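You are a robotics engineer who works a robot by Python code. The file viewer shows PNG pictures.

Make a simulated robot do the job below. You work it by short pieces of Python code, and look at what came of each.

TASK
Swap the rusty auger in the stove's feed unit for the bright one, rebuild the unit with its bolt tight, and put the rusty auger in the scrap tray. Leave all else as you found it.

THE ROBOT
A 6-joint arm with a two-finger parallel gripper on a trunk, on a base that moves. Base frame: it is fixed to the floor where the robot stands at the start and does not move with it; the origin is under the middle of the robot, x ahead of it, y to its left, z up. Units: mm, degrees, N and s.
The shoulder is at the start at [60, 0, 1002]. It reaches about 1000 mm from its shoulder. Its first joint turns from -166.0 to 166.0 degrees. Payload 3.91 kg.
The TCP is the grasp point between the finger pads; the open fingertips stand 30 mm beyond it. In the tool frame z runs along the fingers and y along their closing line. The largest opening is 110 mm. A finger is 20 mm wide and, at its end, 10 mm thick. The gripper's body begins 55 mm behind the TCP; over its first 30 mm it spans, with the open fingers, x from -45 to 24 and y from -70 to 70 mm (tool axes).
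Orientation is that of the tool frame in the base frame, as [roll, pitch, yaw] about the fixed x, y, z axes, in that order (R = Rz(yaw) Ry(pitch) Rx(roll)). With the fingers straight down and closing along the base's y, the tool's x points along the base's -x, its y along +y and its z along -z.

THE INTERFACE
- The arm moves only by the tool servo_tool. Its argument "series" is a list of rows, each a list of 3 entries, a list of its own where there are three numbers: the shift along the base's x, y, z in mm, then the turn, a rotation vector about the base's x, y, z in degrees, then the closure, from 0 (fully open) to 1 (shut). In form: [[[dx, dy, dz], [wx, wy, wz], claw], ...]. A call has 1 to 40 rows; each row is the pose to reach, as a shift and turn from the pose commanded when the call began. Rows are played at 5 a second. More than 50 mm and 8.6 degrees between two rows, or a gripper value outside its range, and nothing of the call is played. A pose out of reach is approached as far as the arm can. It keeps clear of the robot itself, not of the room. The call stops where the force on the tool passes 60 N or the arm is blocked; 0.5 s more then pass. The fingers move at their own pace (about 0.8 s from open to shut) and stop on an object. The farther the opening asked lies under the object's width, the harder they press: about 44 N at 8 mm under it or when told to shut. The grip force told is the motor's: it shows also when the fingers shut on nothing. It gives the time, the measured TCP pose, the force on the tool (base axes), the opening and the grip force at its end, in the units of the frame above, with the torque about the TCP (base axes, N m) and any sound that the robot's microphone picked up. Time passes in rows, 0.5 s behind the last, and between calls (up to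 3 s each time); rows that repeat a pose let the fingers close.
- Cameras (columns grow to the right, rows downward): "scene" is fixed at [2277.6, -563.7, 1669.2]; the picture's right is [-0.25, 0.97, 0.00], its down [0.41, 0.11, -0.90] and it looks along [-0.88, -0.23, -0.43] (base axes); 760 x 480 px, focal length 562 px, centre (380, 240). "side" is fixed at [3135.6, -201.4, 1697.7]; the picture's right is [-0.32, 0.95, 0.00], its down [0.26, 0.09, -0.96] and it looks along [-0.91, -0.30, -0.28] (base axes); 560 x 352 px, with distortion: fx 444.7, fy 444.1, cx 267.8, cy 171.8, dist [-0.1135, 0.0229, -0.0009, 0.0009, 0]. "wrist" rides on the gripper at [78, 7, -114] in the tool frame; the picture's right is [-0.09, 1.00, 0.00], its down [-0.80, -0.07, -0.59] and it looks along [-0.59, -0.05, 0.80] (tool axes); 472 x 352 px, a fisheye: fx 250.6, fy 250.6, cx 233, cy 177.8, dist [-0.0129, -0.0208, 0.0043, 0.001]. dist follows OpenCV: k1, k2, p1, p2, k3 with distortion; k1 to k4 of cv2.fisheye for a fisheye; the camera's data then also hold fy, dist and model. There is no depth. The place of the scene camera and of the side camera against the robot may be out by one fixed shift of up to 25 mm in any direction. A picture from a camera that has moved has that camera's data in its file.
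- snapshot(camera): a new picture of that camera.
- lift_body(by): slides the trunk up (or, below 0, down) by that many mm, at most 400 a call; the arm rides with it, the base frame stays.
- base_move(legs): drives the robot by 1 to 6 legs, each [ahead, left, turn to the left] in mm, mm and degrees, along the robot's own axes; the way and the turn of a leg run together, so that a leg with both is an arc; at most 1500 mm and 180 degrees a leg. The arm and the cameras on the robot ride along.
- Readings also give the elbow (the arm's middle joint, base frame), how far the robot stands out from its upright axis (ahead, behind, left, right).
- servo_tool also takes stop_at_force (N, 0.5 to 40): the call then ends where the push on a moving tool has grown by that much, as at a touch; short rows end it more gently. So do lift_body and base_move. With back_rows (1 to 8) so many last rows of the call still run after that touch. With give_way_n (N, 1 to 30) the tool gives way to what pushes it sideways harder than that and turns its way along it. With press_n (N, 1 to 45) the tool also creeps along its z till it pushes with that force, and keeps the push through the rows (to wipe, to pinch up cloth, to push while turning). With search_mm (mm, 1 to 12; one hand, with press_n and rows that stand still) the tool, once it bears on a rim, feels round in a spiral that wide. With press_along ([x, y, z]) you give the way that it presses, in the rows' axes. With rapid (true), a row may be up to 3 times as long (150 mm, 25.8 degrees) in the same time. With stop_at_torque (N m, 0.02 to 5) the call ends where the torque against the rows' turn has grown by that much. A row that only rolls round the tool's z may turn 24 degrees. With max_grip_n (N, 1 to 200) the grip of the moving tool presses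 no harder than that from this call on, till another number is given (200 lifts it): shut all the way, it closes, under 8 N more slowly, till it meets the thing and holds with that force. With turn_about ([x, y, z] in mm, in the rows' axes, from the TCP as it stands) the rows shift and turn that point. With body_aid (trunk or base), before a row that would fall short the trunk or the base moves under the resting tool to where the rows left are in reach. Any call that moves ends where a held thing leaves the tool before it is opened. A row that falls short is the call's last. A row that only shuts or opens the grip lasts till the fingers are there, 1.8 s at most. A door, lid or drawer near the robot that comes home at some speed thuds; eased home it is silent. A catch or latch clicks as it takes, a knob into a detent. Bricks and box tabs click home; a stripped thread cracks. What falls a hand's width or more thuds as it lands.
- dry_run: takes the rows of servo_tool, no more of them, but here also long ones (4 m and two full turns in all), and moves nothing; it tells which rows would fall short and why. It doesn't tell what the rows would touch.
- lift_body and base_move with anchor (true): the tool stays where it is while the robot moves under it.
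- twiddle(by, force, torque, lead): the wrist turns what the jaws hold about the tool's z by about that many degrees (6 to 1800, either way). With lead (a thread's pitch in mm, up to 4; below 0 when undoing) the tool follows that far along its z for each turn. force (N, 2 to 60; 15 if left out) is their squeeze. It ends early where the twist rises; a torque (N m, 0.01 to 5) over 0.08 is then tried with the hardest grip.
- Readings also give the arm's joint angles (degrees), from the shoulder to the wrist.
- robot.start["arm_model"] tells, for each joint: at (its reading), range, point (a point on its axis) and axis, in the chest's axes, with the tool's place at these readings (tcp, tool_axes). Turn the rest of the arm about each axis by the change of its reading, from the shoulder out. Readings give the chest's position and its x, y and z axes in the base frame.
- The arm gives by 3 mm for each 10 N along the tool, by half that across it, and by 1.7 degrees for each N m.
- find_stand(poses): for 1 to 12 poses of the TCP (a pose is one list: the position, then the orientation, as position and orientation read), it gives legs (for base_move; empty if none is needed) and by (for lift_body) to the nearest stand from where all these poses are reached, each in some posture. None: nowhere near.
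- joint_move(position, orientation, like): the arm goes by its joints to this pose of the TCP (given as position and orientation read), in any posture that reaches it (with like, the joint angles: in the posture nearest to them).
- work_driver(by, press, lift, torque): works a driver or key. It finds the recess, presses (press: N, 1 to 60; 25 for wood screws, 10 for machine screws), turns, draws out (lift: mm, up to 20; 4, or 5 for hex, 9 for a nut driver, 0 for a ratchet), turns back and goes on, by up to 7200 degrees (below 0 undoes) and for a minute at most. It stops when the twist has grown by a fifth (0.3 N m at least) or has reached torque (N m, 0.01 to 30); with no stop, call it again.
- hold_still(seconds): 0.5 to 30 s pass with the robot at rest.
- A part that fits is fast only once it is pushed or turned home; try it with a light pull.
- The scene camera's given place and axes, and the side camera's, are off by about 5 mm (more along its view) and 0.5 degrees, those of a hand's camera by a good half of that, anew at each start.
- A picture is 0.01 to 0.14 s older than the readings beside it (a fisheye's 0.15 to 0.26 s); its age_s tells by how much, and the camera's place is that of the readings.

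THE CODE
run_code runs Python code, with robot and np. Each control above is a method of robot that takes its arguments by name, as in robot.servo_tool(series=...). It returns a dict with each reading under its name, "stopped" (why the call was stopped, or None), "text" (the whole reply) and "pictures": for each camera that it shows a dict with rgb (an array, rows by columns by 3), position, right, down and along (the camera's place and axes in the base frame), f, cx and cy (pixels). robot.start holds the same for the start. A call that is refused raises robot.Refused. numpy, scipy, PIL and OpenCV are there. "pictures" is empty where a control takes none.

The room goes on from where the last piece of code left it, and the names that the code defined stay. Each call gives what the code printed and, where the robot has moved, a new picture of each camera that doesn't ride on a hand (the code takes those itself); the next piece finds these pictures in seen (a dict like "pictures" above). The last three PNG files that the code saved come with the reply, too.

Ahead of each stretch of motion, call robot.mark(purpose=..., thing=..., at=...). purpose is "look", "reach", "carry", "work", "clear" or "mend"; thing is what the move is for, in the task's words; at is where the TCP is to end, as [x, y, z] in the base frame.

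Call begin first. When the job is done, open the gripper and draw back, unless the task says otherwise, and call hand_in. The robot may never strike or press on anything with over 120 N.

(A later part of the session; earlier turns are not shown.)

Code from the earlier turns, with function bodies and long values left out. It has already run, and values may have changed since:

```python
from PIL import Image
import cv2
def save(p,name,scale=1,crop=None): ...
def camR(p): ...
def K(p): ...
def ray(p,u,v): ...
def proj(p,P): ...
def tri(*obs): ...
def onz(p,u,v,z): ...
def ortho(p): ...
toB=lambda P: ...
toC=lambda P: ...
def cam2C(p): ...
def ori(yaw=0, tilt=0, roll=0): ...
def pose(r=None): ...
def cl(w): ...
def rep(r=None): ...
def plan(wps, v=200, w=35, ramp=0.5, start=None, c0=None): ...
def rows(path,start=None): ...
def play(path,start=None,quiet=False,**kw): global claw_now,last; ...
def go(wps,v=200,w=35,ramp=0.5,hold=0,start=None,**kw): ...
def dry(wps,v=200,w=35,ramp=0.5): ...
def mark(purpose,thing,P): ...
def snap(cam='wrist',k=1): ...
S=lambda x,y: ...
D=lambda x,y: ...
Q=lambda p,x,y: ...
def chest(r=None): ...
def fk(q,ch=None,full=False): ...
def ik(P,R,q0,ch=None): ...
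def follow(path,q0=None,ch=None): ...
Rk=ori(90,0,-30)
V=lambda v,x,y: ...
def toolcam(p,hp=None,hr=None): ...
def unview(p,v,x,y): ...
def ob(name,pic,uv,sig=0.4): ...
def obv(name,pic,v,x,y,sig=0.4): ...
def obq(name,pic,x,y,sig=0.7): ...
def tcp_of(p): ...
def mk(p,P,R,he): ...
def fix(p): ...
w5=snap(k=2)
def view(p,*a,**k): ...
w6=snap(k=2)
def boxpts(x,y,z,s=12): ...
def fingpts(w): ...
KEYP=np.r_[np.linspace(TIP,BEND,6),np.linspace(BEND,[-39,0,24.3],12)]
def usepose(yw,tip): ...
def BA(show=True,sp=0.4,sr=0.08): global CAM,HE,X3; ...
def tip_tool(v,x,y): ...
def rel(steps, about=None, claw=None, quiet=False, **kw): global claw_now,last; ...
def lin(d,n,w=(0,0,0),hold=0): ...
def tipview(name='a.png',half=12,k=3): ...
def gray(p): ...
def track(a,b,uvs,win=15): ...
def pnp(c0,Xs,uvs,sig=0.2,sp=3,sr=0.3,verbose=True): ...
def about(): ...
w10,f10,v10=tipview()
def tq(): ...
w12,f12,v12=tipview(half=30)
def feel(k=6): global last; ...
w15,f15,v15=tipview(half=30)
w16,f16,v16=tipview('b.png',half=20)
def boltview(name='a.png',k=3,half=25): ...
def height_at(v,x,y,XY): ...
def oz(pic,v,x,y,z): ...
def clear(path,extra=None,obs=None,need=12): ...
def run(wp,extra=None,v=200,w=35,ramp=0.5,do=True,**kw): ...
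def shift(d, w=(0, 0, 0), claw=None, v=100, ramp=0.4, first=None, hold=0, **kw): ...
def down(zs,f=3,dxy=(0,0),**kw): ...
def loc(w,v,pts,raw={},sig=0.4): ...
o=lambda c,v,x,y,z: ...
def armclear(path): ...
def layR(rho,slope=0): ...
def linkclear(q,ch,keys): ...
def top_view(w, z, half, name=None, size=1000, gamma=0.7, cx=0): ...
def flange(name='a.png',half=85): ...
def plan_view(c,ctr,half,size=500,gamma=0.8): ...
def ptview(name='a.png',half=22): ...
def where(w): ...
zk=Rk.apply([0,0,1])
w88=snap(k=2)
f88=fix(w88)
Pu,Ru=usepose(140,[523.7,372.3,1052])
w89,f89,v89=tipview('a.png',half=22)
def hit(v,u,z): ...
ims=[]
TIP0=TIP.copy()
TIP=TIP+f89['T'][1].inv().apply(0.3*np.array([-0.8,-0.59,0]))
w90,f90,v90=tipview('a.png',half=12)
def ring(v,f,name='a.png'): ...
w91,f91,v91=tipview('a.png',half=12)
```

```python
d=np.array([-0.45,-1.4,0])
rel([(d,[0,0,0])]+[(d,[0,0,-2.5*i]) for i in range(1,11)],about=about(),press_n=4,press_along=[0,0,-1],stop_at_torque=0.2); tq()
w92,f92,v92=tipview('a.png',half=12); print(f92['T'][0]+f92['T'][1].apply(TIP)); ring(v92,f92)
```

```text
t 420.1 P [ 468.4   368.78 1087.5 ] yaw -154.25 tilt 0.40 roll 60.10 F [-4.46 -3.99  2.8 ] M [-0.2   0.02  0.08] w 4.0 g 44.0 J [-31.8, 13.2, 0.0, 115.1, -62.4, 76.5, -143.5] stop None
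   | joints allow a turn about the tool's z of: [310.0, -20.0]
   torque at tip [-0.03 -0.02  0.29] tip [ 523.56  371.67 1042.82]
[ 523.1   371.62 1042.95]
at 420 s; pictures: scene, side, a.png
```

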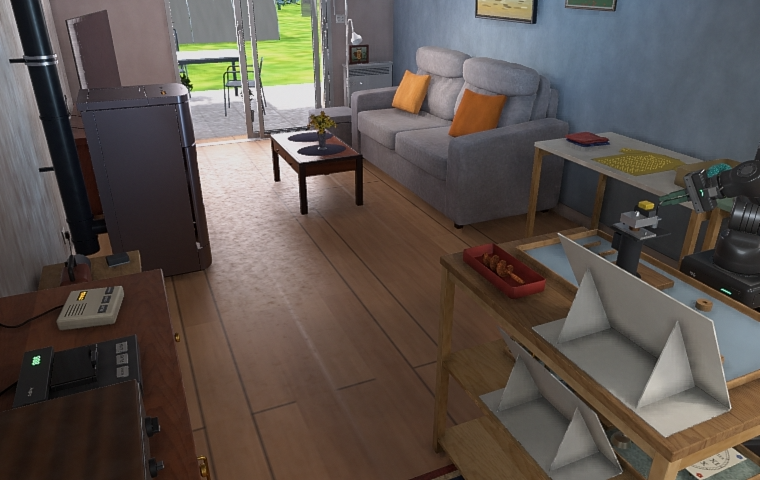

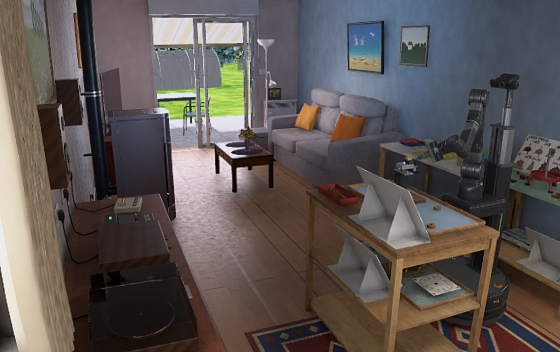

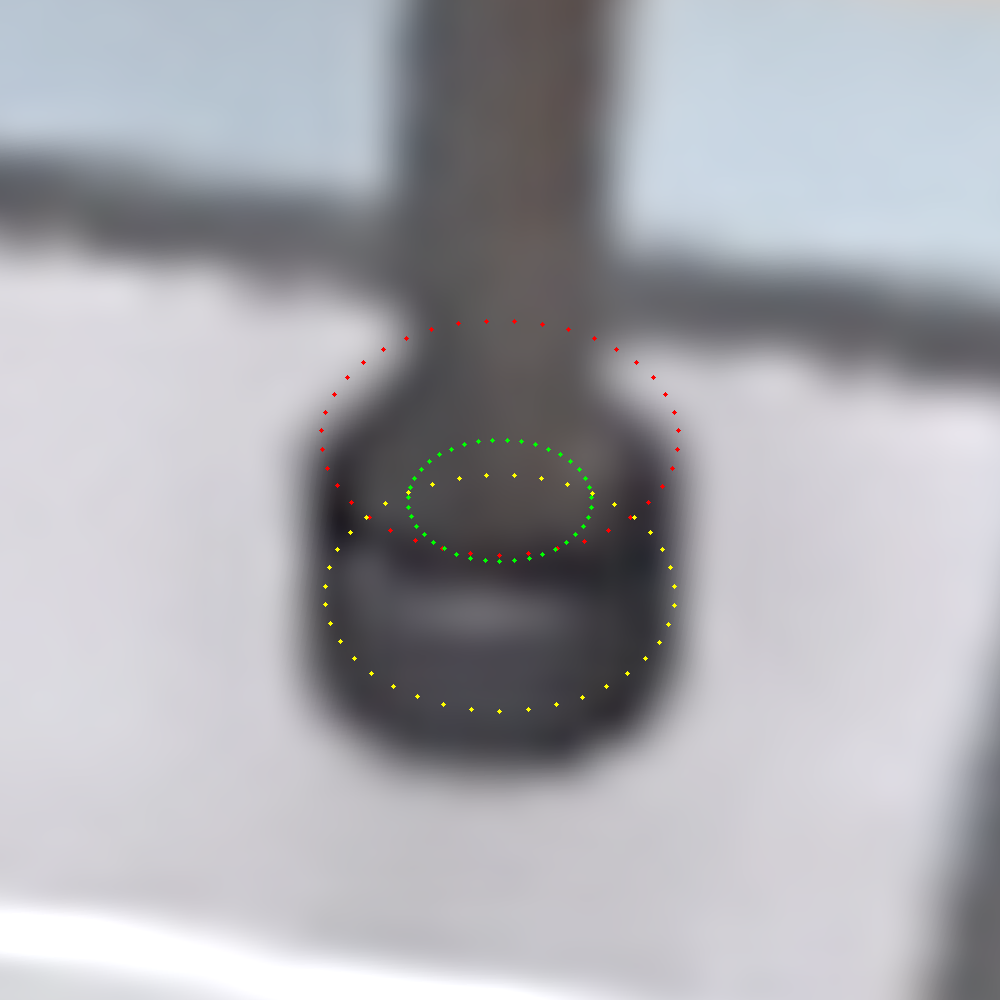

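```python
F,M,rs=feel(3)
ims=[]
for w in [w10,w15,w91,w92]:
    f=fix(w); P_,R_=f['T']; v=view(f,P_+R_.apply(TIP0+[-12,14,-8]),38,None,size=800,up=R_.apply(Ru.inv().apply([0,0,1])),gamma=0.6,gain=1.5); im=v['rgb'].copy()
    for u in proj(v,P_+R_.apply(KEYP)): cv2.circle(im,(int(u[0]),int(u[1])),2,(255,0,0),-1)
    ims.append(im)
Image.fromarray(np.vstack([np.hstack(ims[:2]),np.hstack(ims[2:])])).save('a.png')
```

```text
mean F [-3.72 -3.86  2.65] M [-0.154, 0.016, 0.08] at tip [0.011, -0.003, 0.283]
at 422 s; pictures: scene, side, a.png
```

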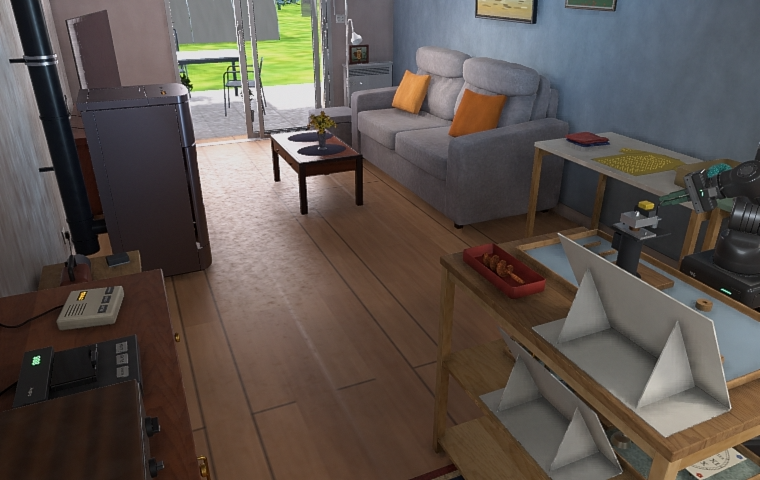

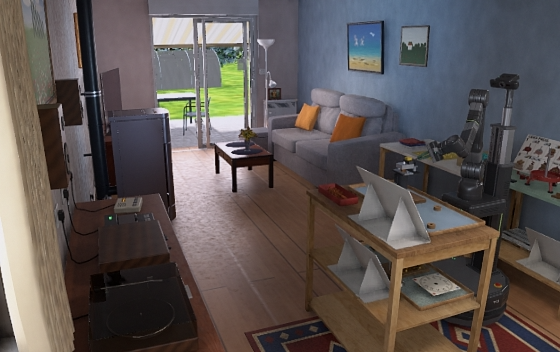

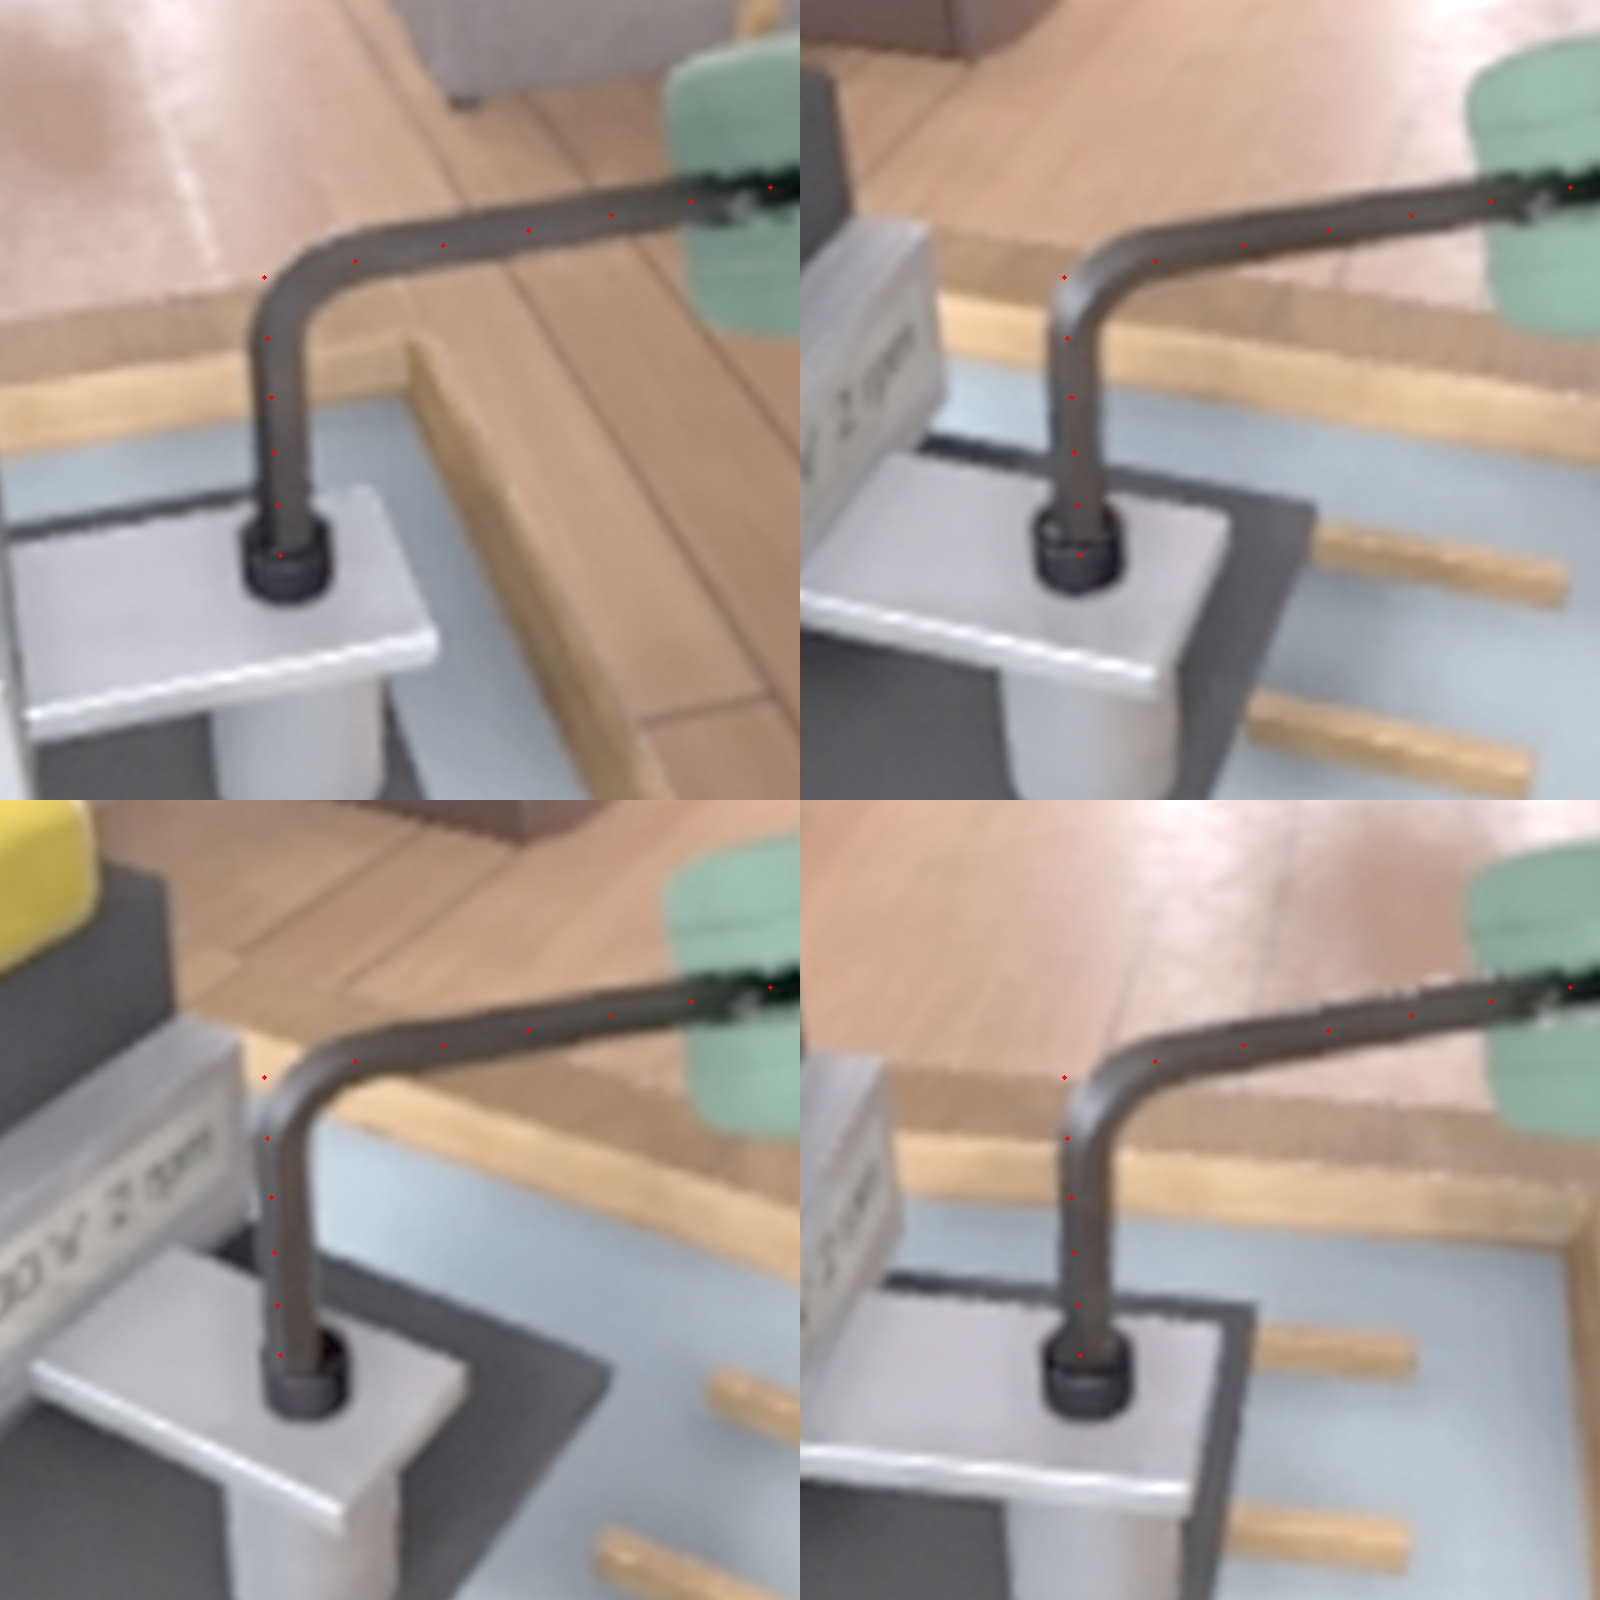

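```python
rel(lin([0,0,0],7,[0,0,-14]),about=about(),press_n=5,press_along=[0,0,-1],stop_at_torque=0.15); tq()
F,M,rs=feel(2)
def keyview(ws,name='a.png'):
    ims=[]
    for w in ws:
        f=fix(w); P_,R_=f['T']; v=view(f,P_+R_.apply(TIP0+[-12,14,-8]),38,None,size=800,up=R_.apply(Ru.inv().apply([0,0,1])),gamma=0.6,gain=1.5); im=v['rgb'].copy()
        for u in proj(v,P_+R_.apply(KEYP)): cv2.circle(im,(int(u[0]),int(u[1])),2,(255,0,0),-1)
        ims.append(im)
    Image.fromarray(np.hstack(ims)).save(name)
w93=snap(k=3); keyview([w92,w93])
```

```text
t 424.2 P [ 469.77  381.75 1085.9 ] yaw -168.35 tilt 0.40 roll 60.40 F [-6.78 -4.83  3.7 ] M [-0.22  0.1   0.08] w 4.0 g 43.6 J [-33.2, 19.2, 0.0, 107.3, -53.9, 88.0, -138.5] stop None
   | joints allow a turn about the tool's z of: [310.0, -30.0]
   torque at tip [ 0.04 -0.01  0.42] tip [ 524.02  370.88 1041.33]
mean F [-5.72 -5.08  3.46] M [-0.225, 0.038, 0.025] at tip [0.039, -0.028, 0.364]
at 425 s; pictures: scene, side, a.png
```

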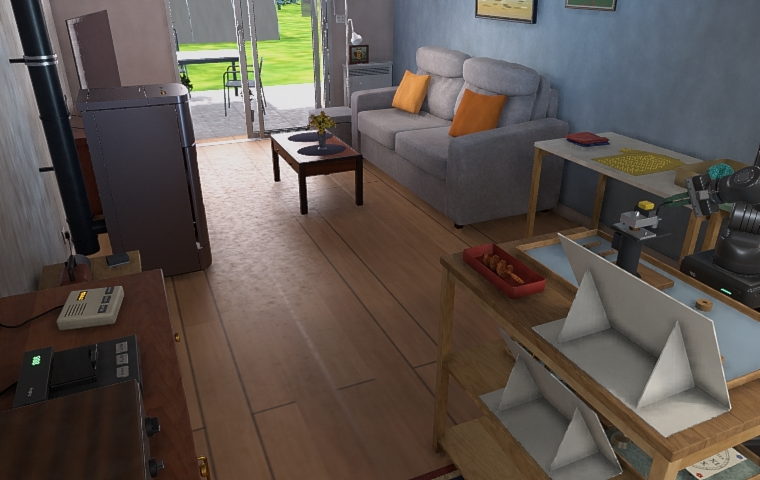

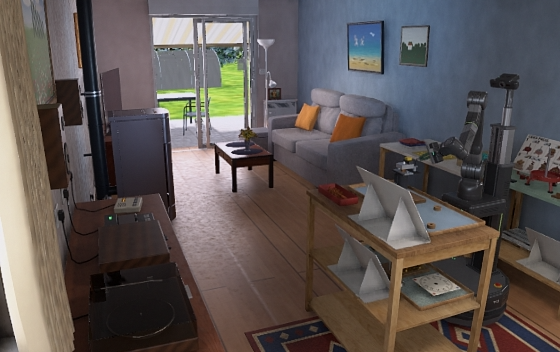

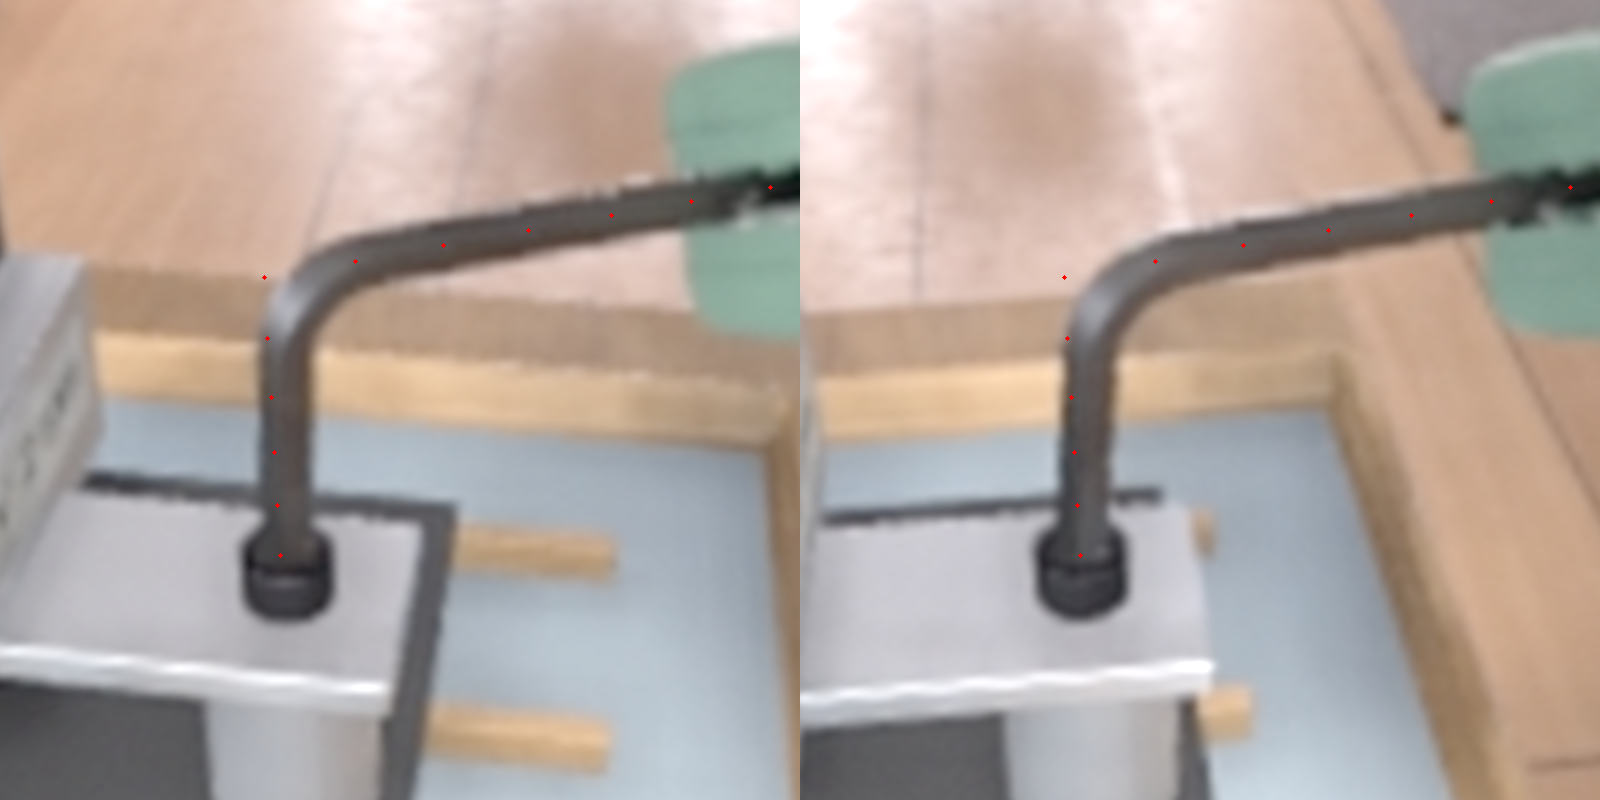

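```python
mark('carry','hex key',[487.3,203,881])
rel([([-0.3,-0.2,0.2],[0,0,1.5]),([-0.6,-0.3,0.6],[0,0,3]),([-0.6,-0.3,2],[0,0,3.5]),([-0.6,-0.3,5],[0,0,3.5]),([-0.6,-0.3,9.5],[0,0,3.5]),([-0.6,-0.3,14],[0,0,3.5])],about=about(),stop_at_force=15); tq()
w94=snap(k=3); keyview([w89,w94])
```

```text
t 426.8 P [ 470.35  379.75 1100.  ] yaw -165.15 tilt 0.40 roll 59.90 F [ 0.05 -0.42 -0.1 ] M [ 0.01  0.03 -0.01] w 4.0 g 43.9 J [-33.1, 16.7, 0.0, 107.7, -55.3, 86.7, -141.8] stop None
   | joints allow a turn about the tool's z of: [310.0, -30.0]
   torque at tip [0.03 0.03 0.01] tip [ 525.02  372.31 1055.24]
at 427 s; pictures: scene, side, a.png
```

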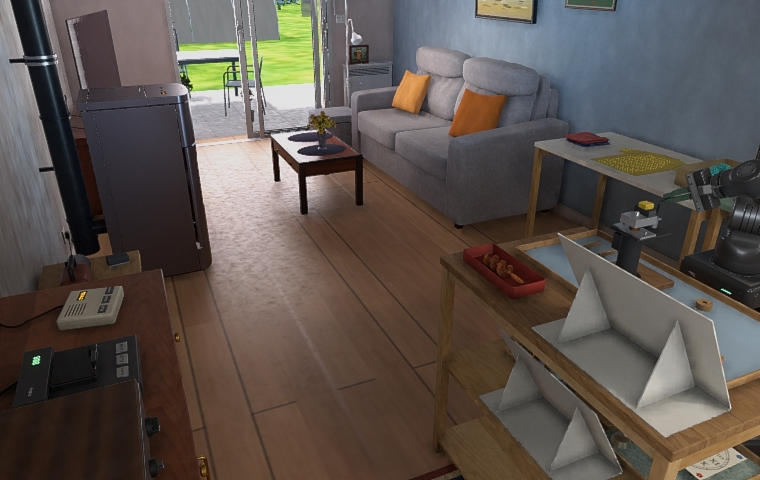

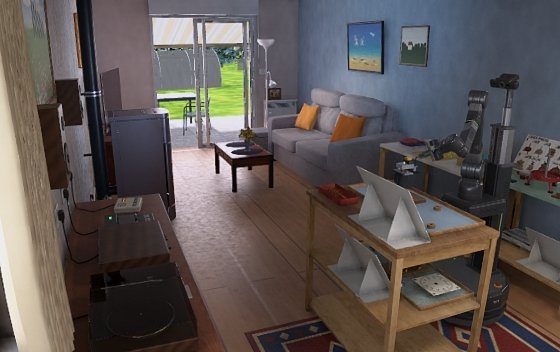

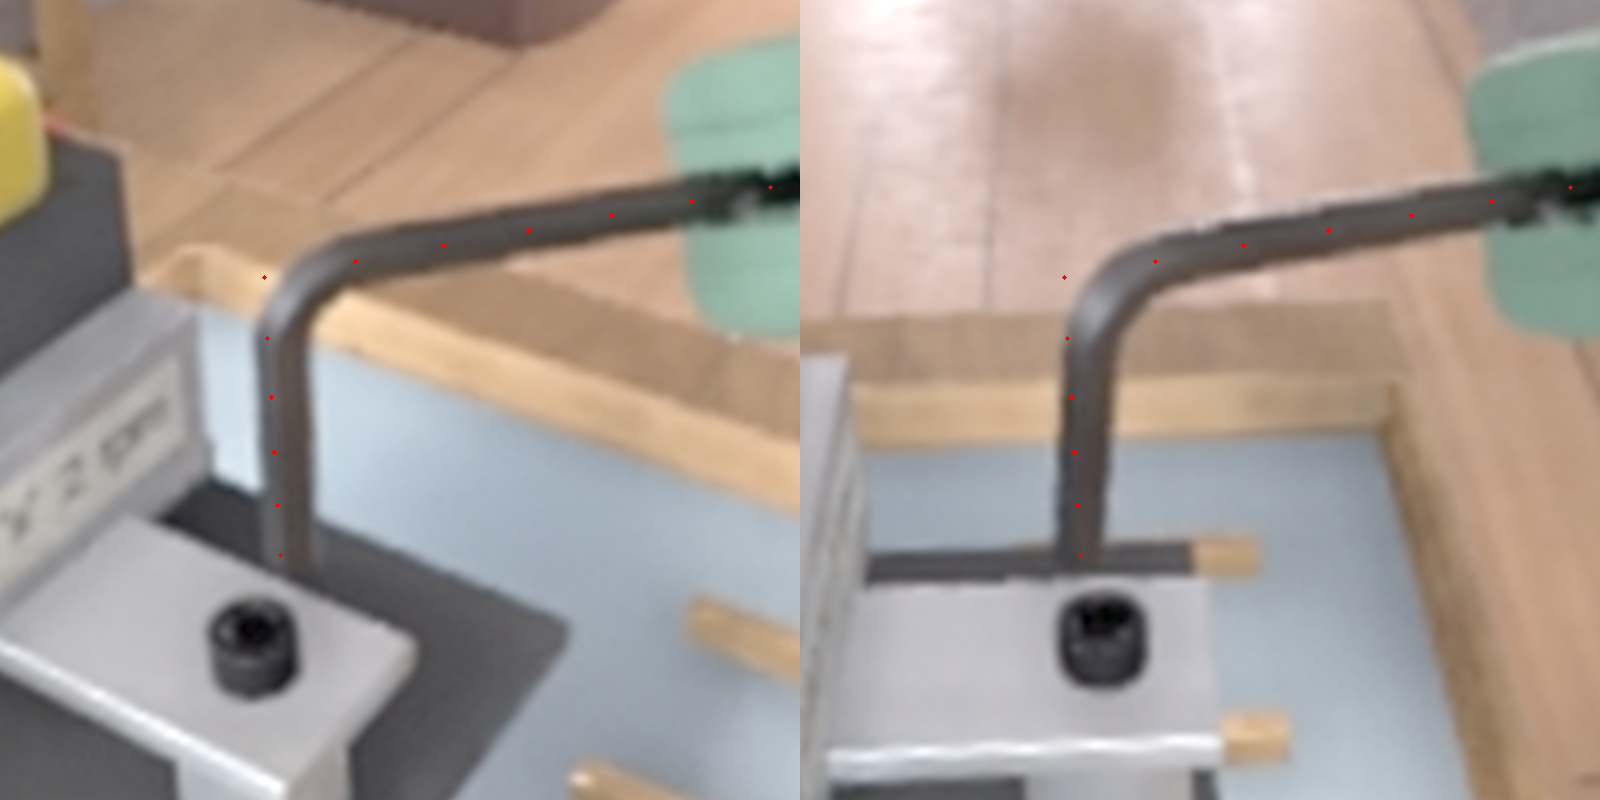

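```python
P,R=pose(); Pk=np.array([487.3,201.5,881.0]); Pm,Rm=usepose(80,[508,335,1092])
wp=[(P+[-2,0,14],R,1.0,60),(Pm,Rm,1.0),([470,250,1130],ori(115,0,12),1.0),(Pk+[-3,0,50],Rk,1.0),(Pk+[0,0,9],Rk,1.0,80)]
path=run(wp,extra=KEYP)
w95=snap(k=3); f95=fix(w95); print(f95['T'][0])
def railview(ws,name='a.png'):
    ims=[]
    for w in ws:
        f=fix(w); P,R=f['T']; v=view(f,P+R.apply([20,-8,24]),45,None,size=800,up=R.apply([-1,0,0]),gamma=0.7); im=v['rgb'].copy()
        for X in RAILP:
            u=proj(v,np.array([X]))[0]; cv2.circle(im,(int(u[0]),int(u[1])),3,(255,0,0),-1)
        ims.append(im)
    Image.fromarray(np.hstack(ims)).save(name)
P_,R_=f88['T']; v=view(f88,P_+R_.apply([20,-8,24]),45,None,size=800,up=R_.apply([-1,0,0]))
RAILP=[hit(v,u,858.5) for u in [(135,638),(135,712),(648,708),(648,760),(600,228),(614,258)]]; print(np.array(RAILP))
railview([w88,w95])
```

```text
27 rows; clearance (body,fingers,held): {'flange': [(73, 20), (61, 0), (35, 0)], 'bolt': [(86, 6), (45, 0), (16, 0)], 'board': [(88, 26), (75, 26), (46, 26)], 'table': [(62, 26), (13, 26), (23, 26)], 'rim': [(42, 26), (61, 26), (89, 25)], 'motor': [(49, 8), (68, 0), (30, 0)], 'gear': [(73, 7), (67, 0), (24, 0)]}
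J min [ -33.   14.    0.   80.  -55.   20. -143.    0.] max [  22.   27.    0.  109.   36.  105. -117.    0.]
t 433.0 P [487.94 200.42 889.3 ] yaw 90.12 tilt -0.23 roll -30.10 F [ 0.69 -0.42  0.6 ] M [-0.01 -0.03  0.  ] w 4.0 g 44.0 J [21.7, 26.4, 0.0, 109.0, 33.4, 19.4, -141.1] stop None
   | joints allow a turn about the tool's z of: [310.0, -30.0]
[487.07 200.88 890.15]
[[478.34 155.02 858.5 ]
 [478.92 148.06 858.5 ]
 [547.4  155.72 858.5 ]
 [546.74 149.39 858.5 ]
 [544.87 223.22 858.5 ]
 [547.25 219.12 858.5 ]]
at 433 s; pictures: scene, side, a.png
```

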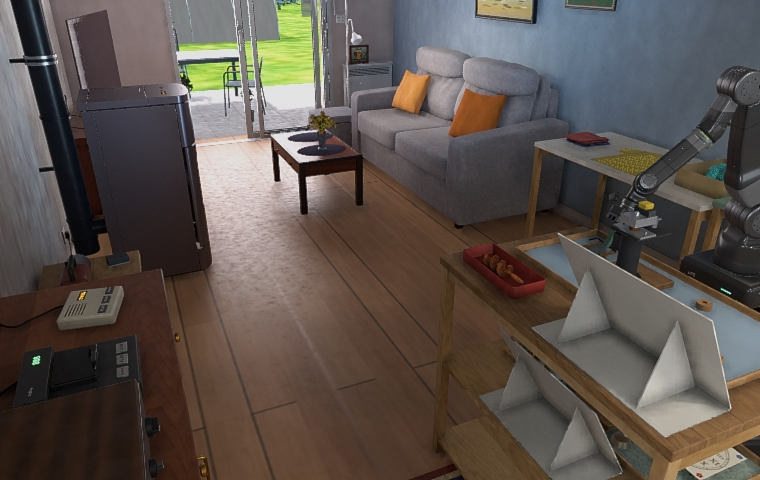

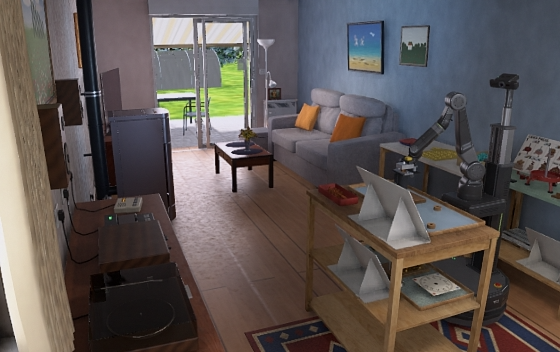

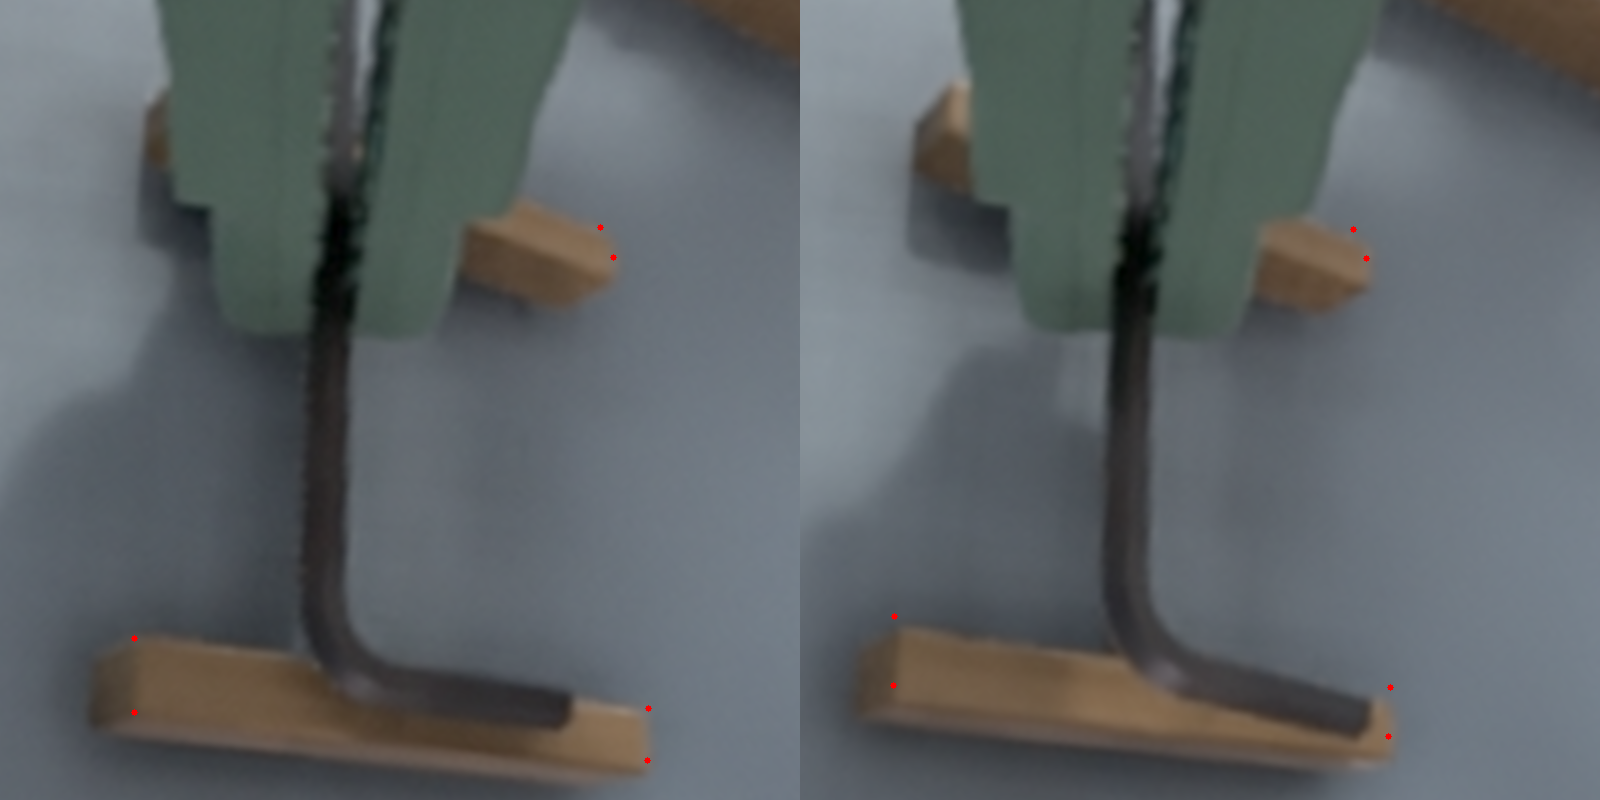

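```python
down([2.5,4.5,6,7,8,9,10,11,12],f=2.5,dxy=(0,-0.6))
w96=snap(k=3); f96=fix(w96); print(f96['T'][0]); railview([w6,w96])
```

```text
t 434.4 P [487.06 201.89 883.6 ] yaw 90.06 tilt -0.12 roll -30.10 F [-0.13  1.12  0.4 ] M [ 0.04 -0.01  0.  ] w 4.0 g 43.9 J [22.0, 27.2, 0.0, 109.0, 35.2, 18.9, -143.1] stop stopped in row 5: the force on the tool changed by as much as was asked; the commanded pose now lies on the row's line, as far along as the tool got
   | joints allow a turn about the tool's z of: [310.0, -30.0]
   | stopped in row 5: the force on the tool changed by as much as was asked; the commanded pose now lies on the row's line, as far along as the tool got
[486.69 201.39 884.26]
at 434 s; pictures: scene, side, a.png
```

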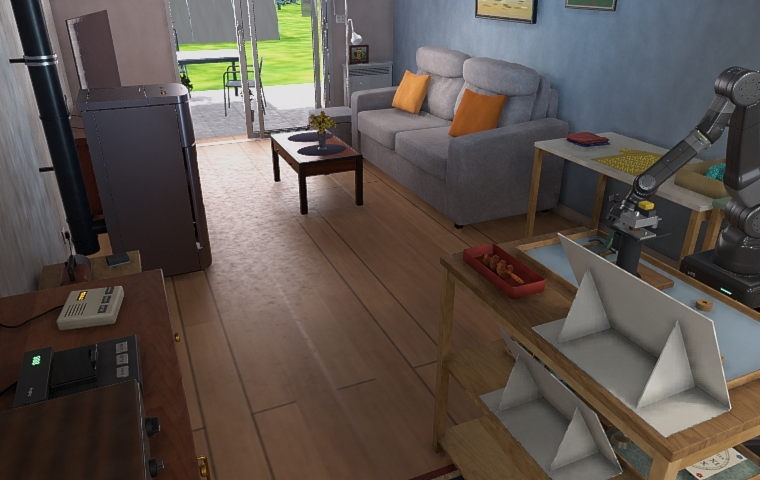

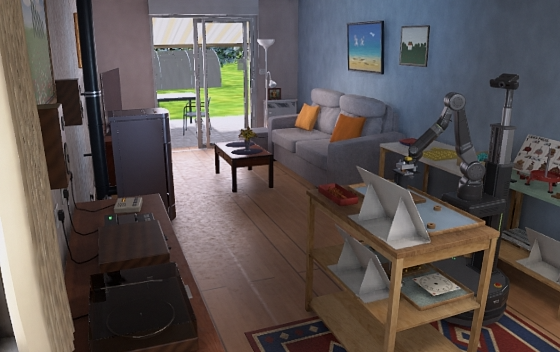

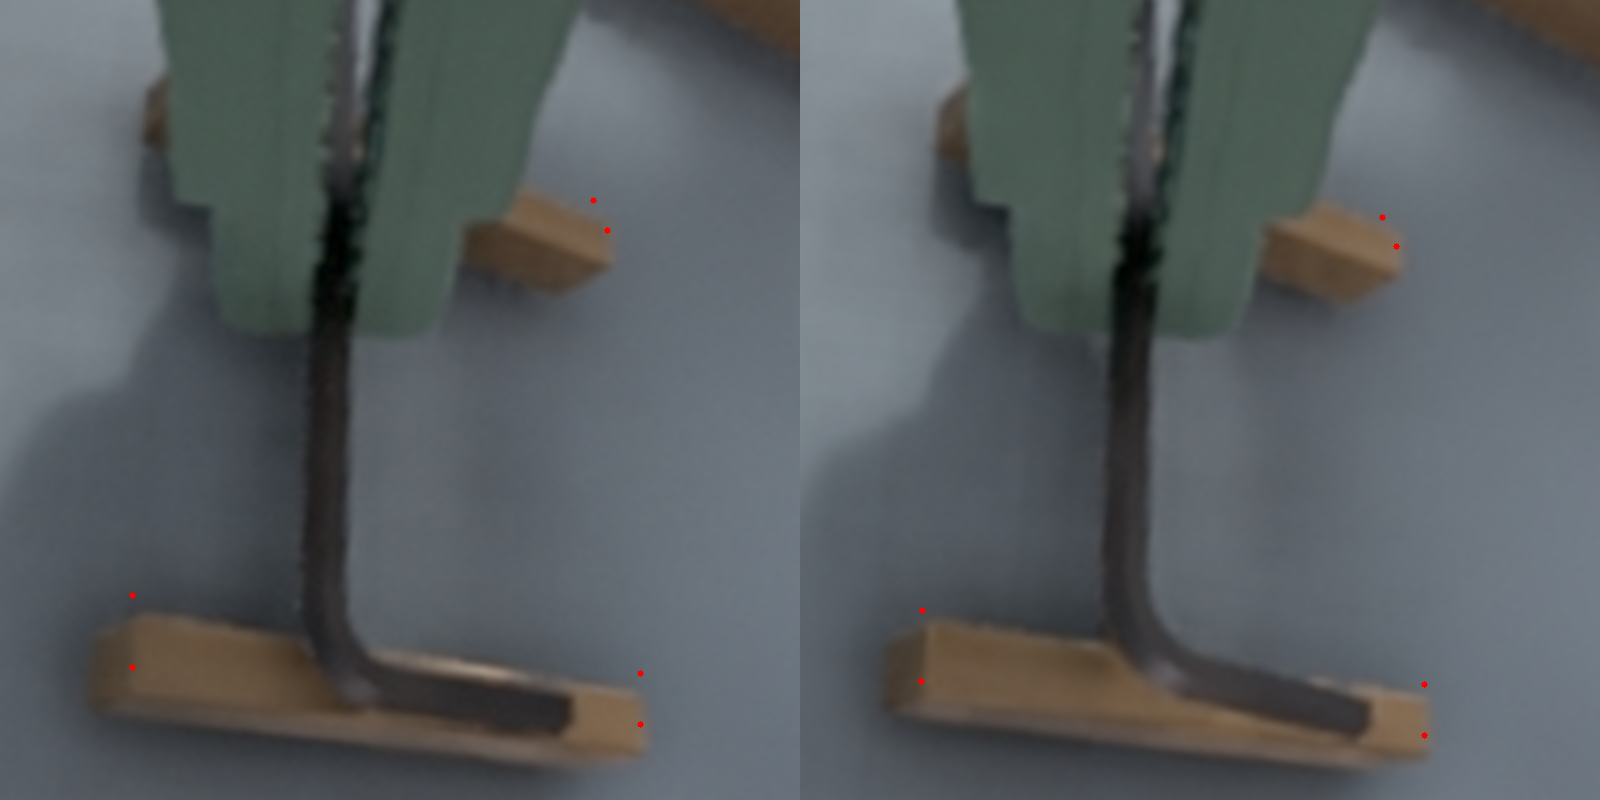

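```python
mark('clear','hex key',[440,260,1180])
rel([([0,0,-0.8],[0,0,0])]*3,claw=cl(15))
w97=snap(k=3); railview([w5,w97])
```

```text
t 435.4 P [487.14 199.9  883.  ] yaw 90.12 tilt -0.23 roll -29.90 F [-0.2  -0.73 -0.4 ] M [0.04 0.   0.02] w 14.8 g 0.1 J [22.0, 27.3, 0.0, 109.0, 35.3, 18.8, -143.3] stop None
   | mean force: [-0.26, -0.17, -0.24]
   | joints allow a turn about the tool's z of: [310.0, -30.0]
at 435 s; pictures: scene, side, a.png
```

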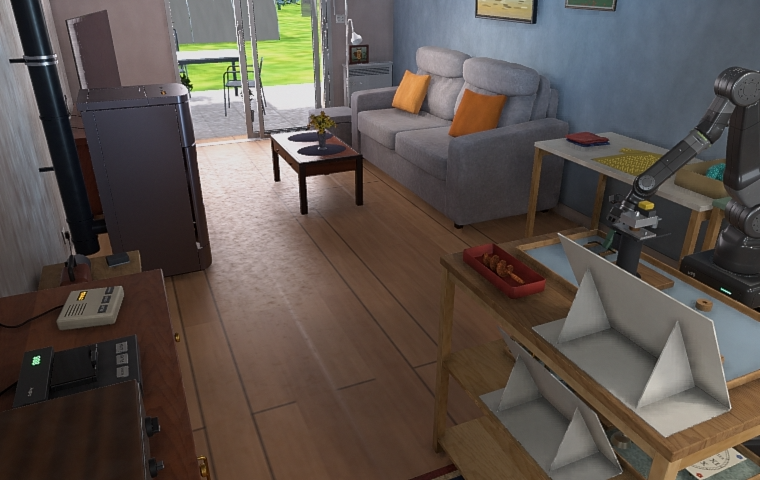

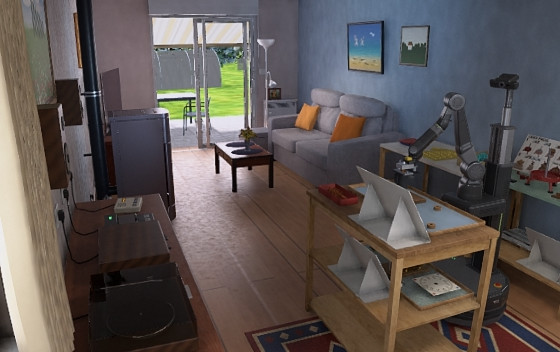

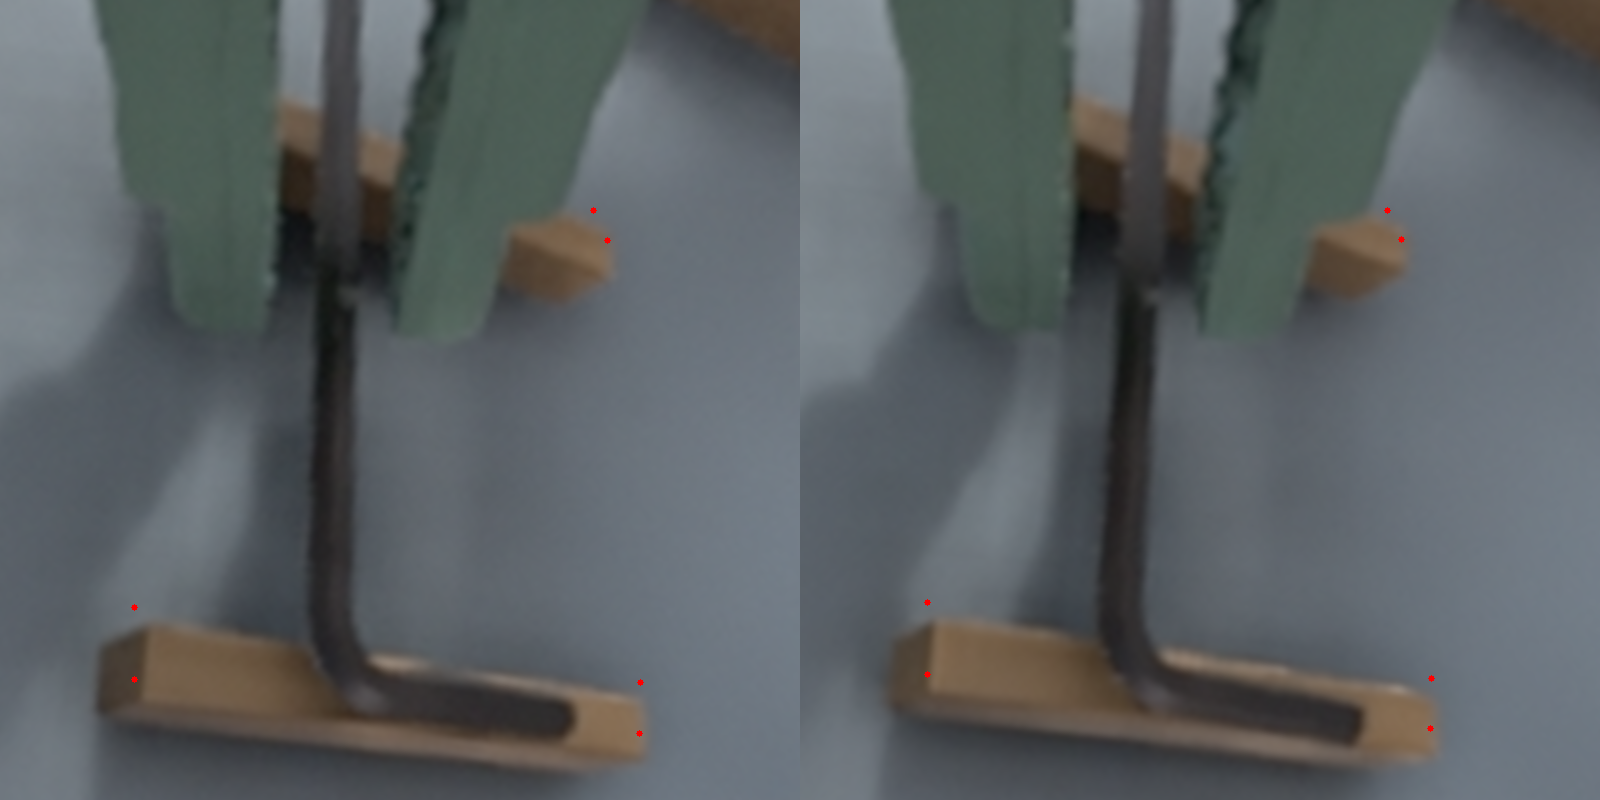

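```python
P,R=pose()
wp=[(P-40*zk,R,cl(15),70),([445,210,1020],ori(70,0,-20),cl(50)),([440,260,1180],ori(25,0,0),0.0)]
path=run(wp)
w98=snap(k=4); f98=fix(w98)
view(f98,[580,373,1030],110,'a.png',up=[0,0,1],gamma=0.75)
Image.fromarray(np.clip(w98['rgb'],0,255).astype(np.uint8)).rotate(180).resize((1416,1056),Image.LANCZOS).save('b.png')
s=snap('scene',k=4); s0=robot.start['pictures']['scene']['rgb']
A=np.hstack([np.asarray(s0)[170:400,430:760],np.clip(s['rgb'],0,255).astype(np.uint8)[170:400,430:760]])
Image.fromarray(A).resize((1980,690),Image.LANCZOS).save('c.png')
```

```text
16 rows; clearance (body,fingers,held): {'table': [(58, 0), (5, 0)], 'rim': [(38, 0), (52, 2)]}
J min [   9.    5.    0.   80.   -4.   19. -145.    0.] max [ 22.  27.   0. 112.  37.  93. -34.   0.]
t 439.1 P [ 438.51  261.33 1179.8 ] yaw 24.90 tilt -0.10 roll -0.30 F [ 0.78  0.02 -0.2 ] M [ 0.01 -0.01  0.01] w 108.0 g 0.1 J [8.1, 6.4, 0.0, 79.5, -0.3, 93.9, -33.2] stop None
   | joints allow a turn about the tool's z of: [200.0, -130.0]
at 439 s; pictures: scene, side, a.png, b.png, c.png
```

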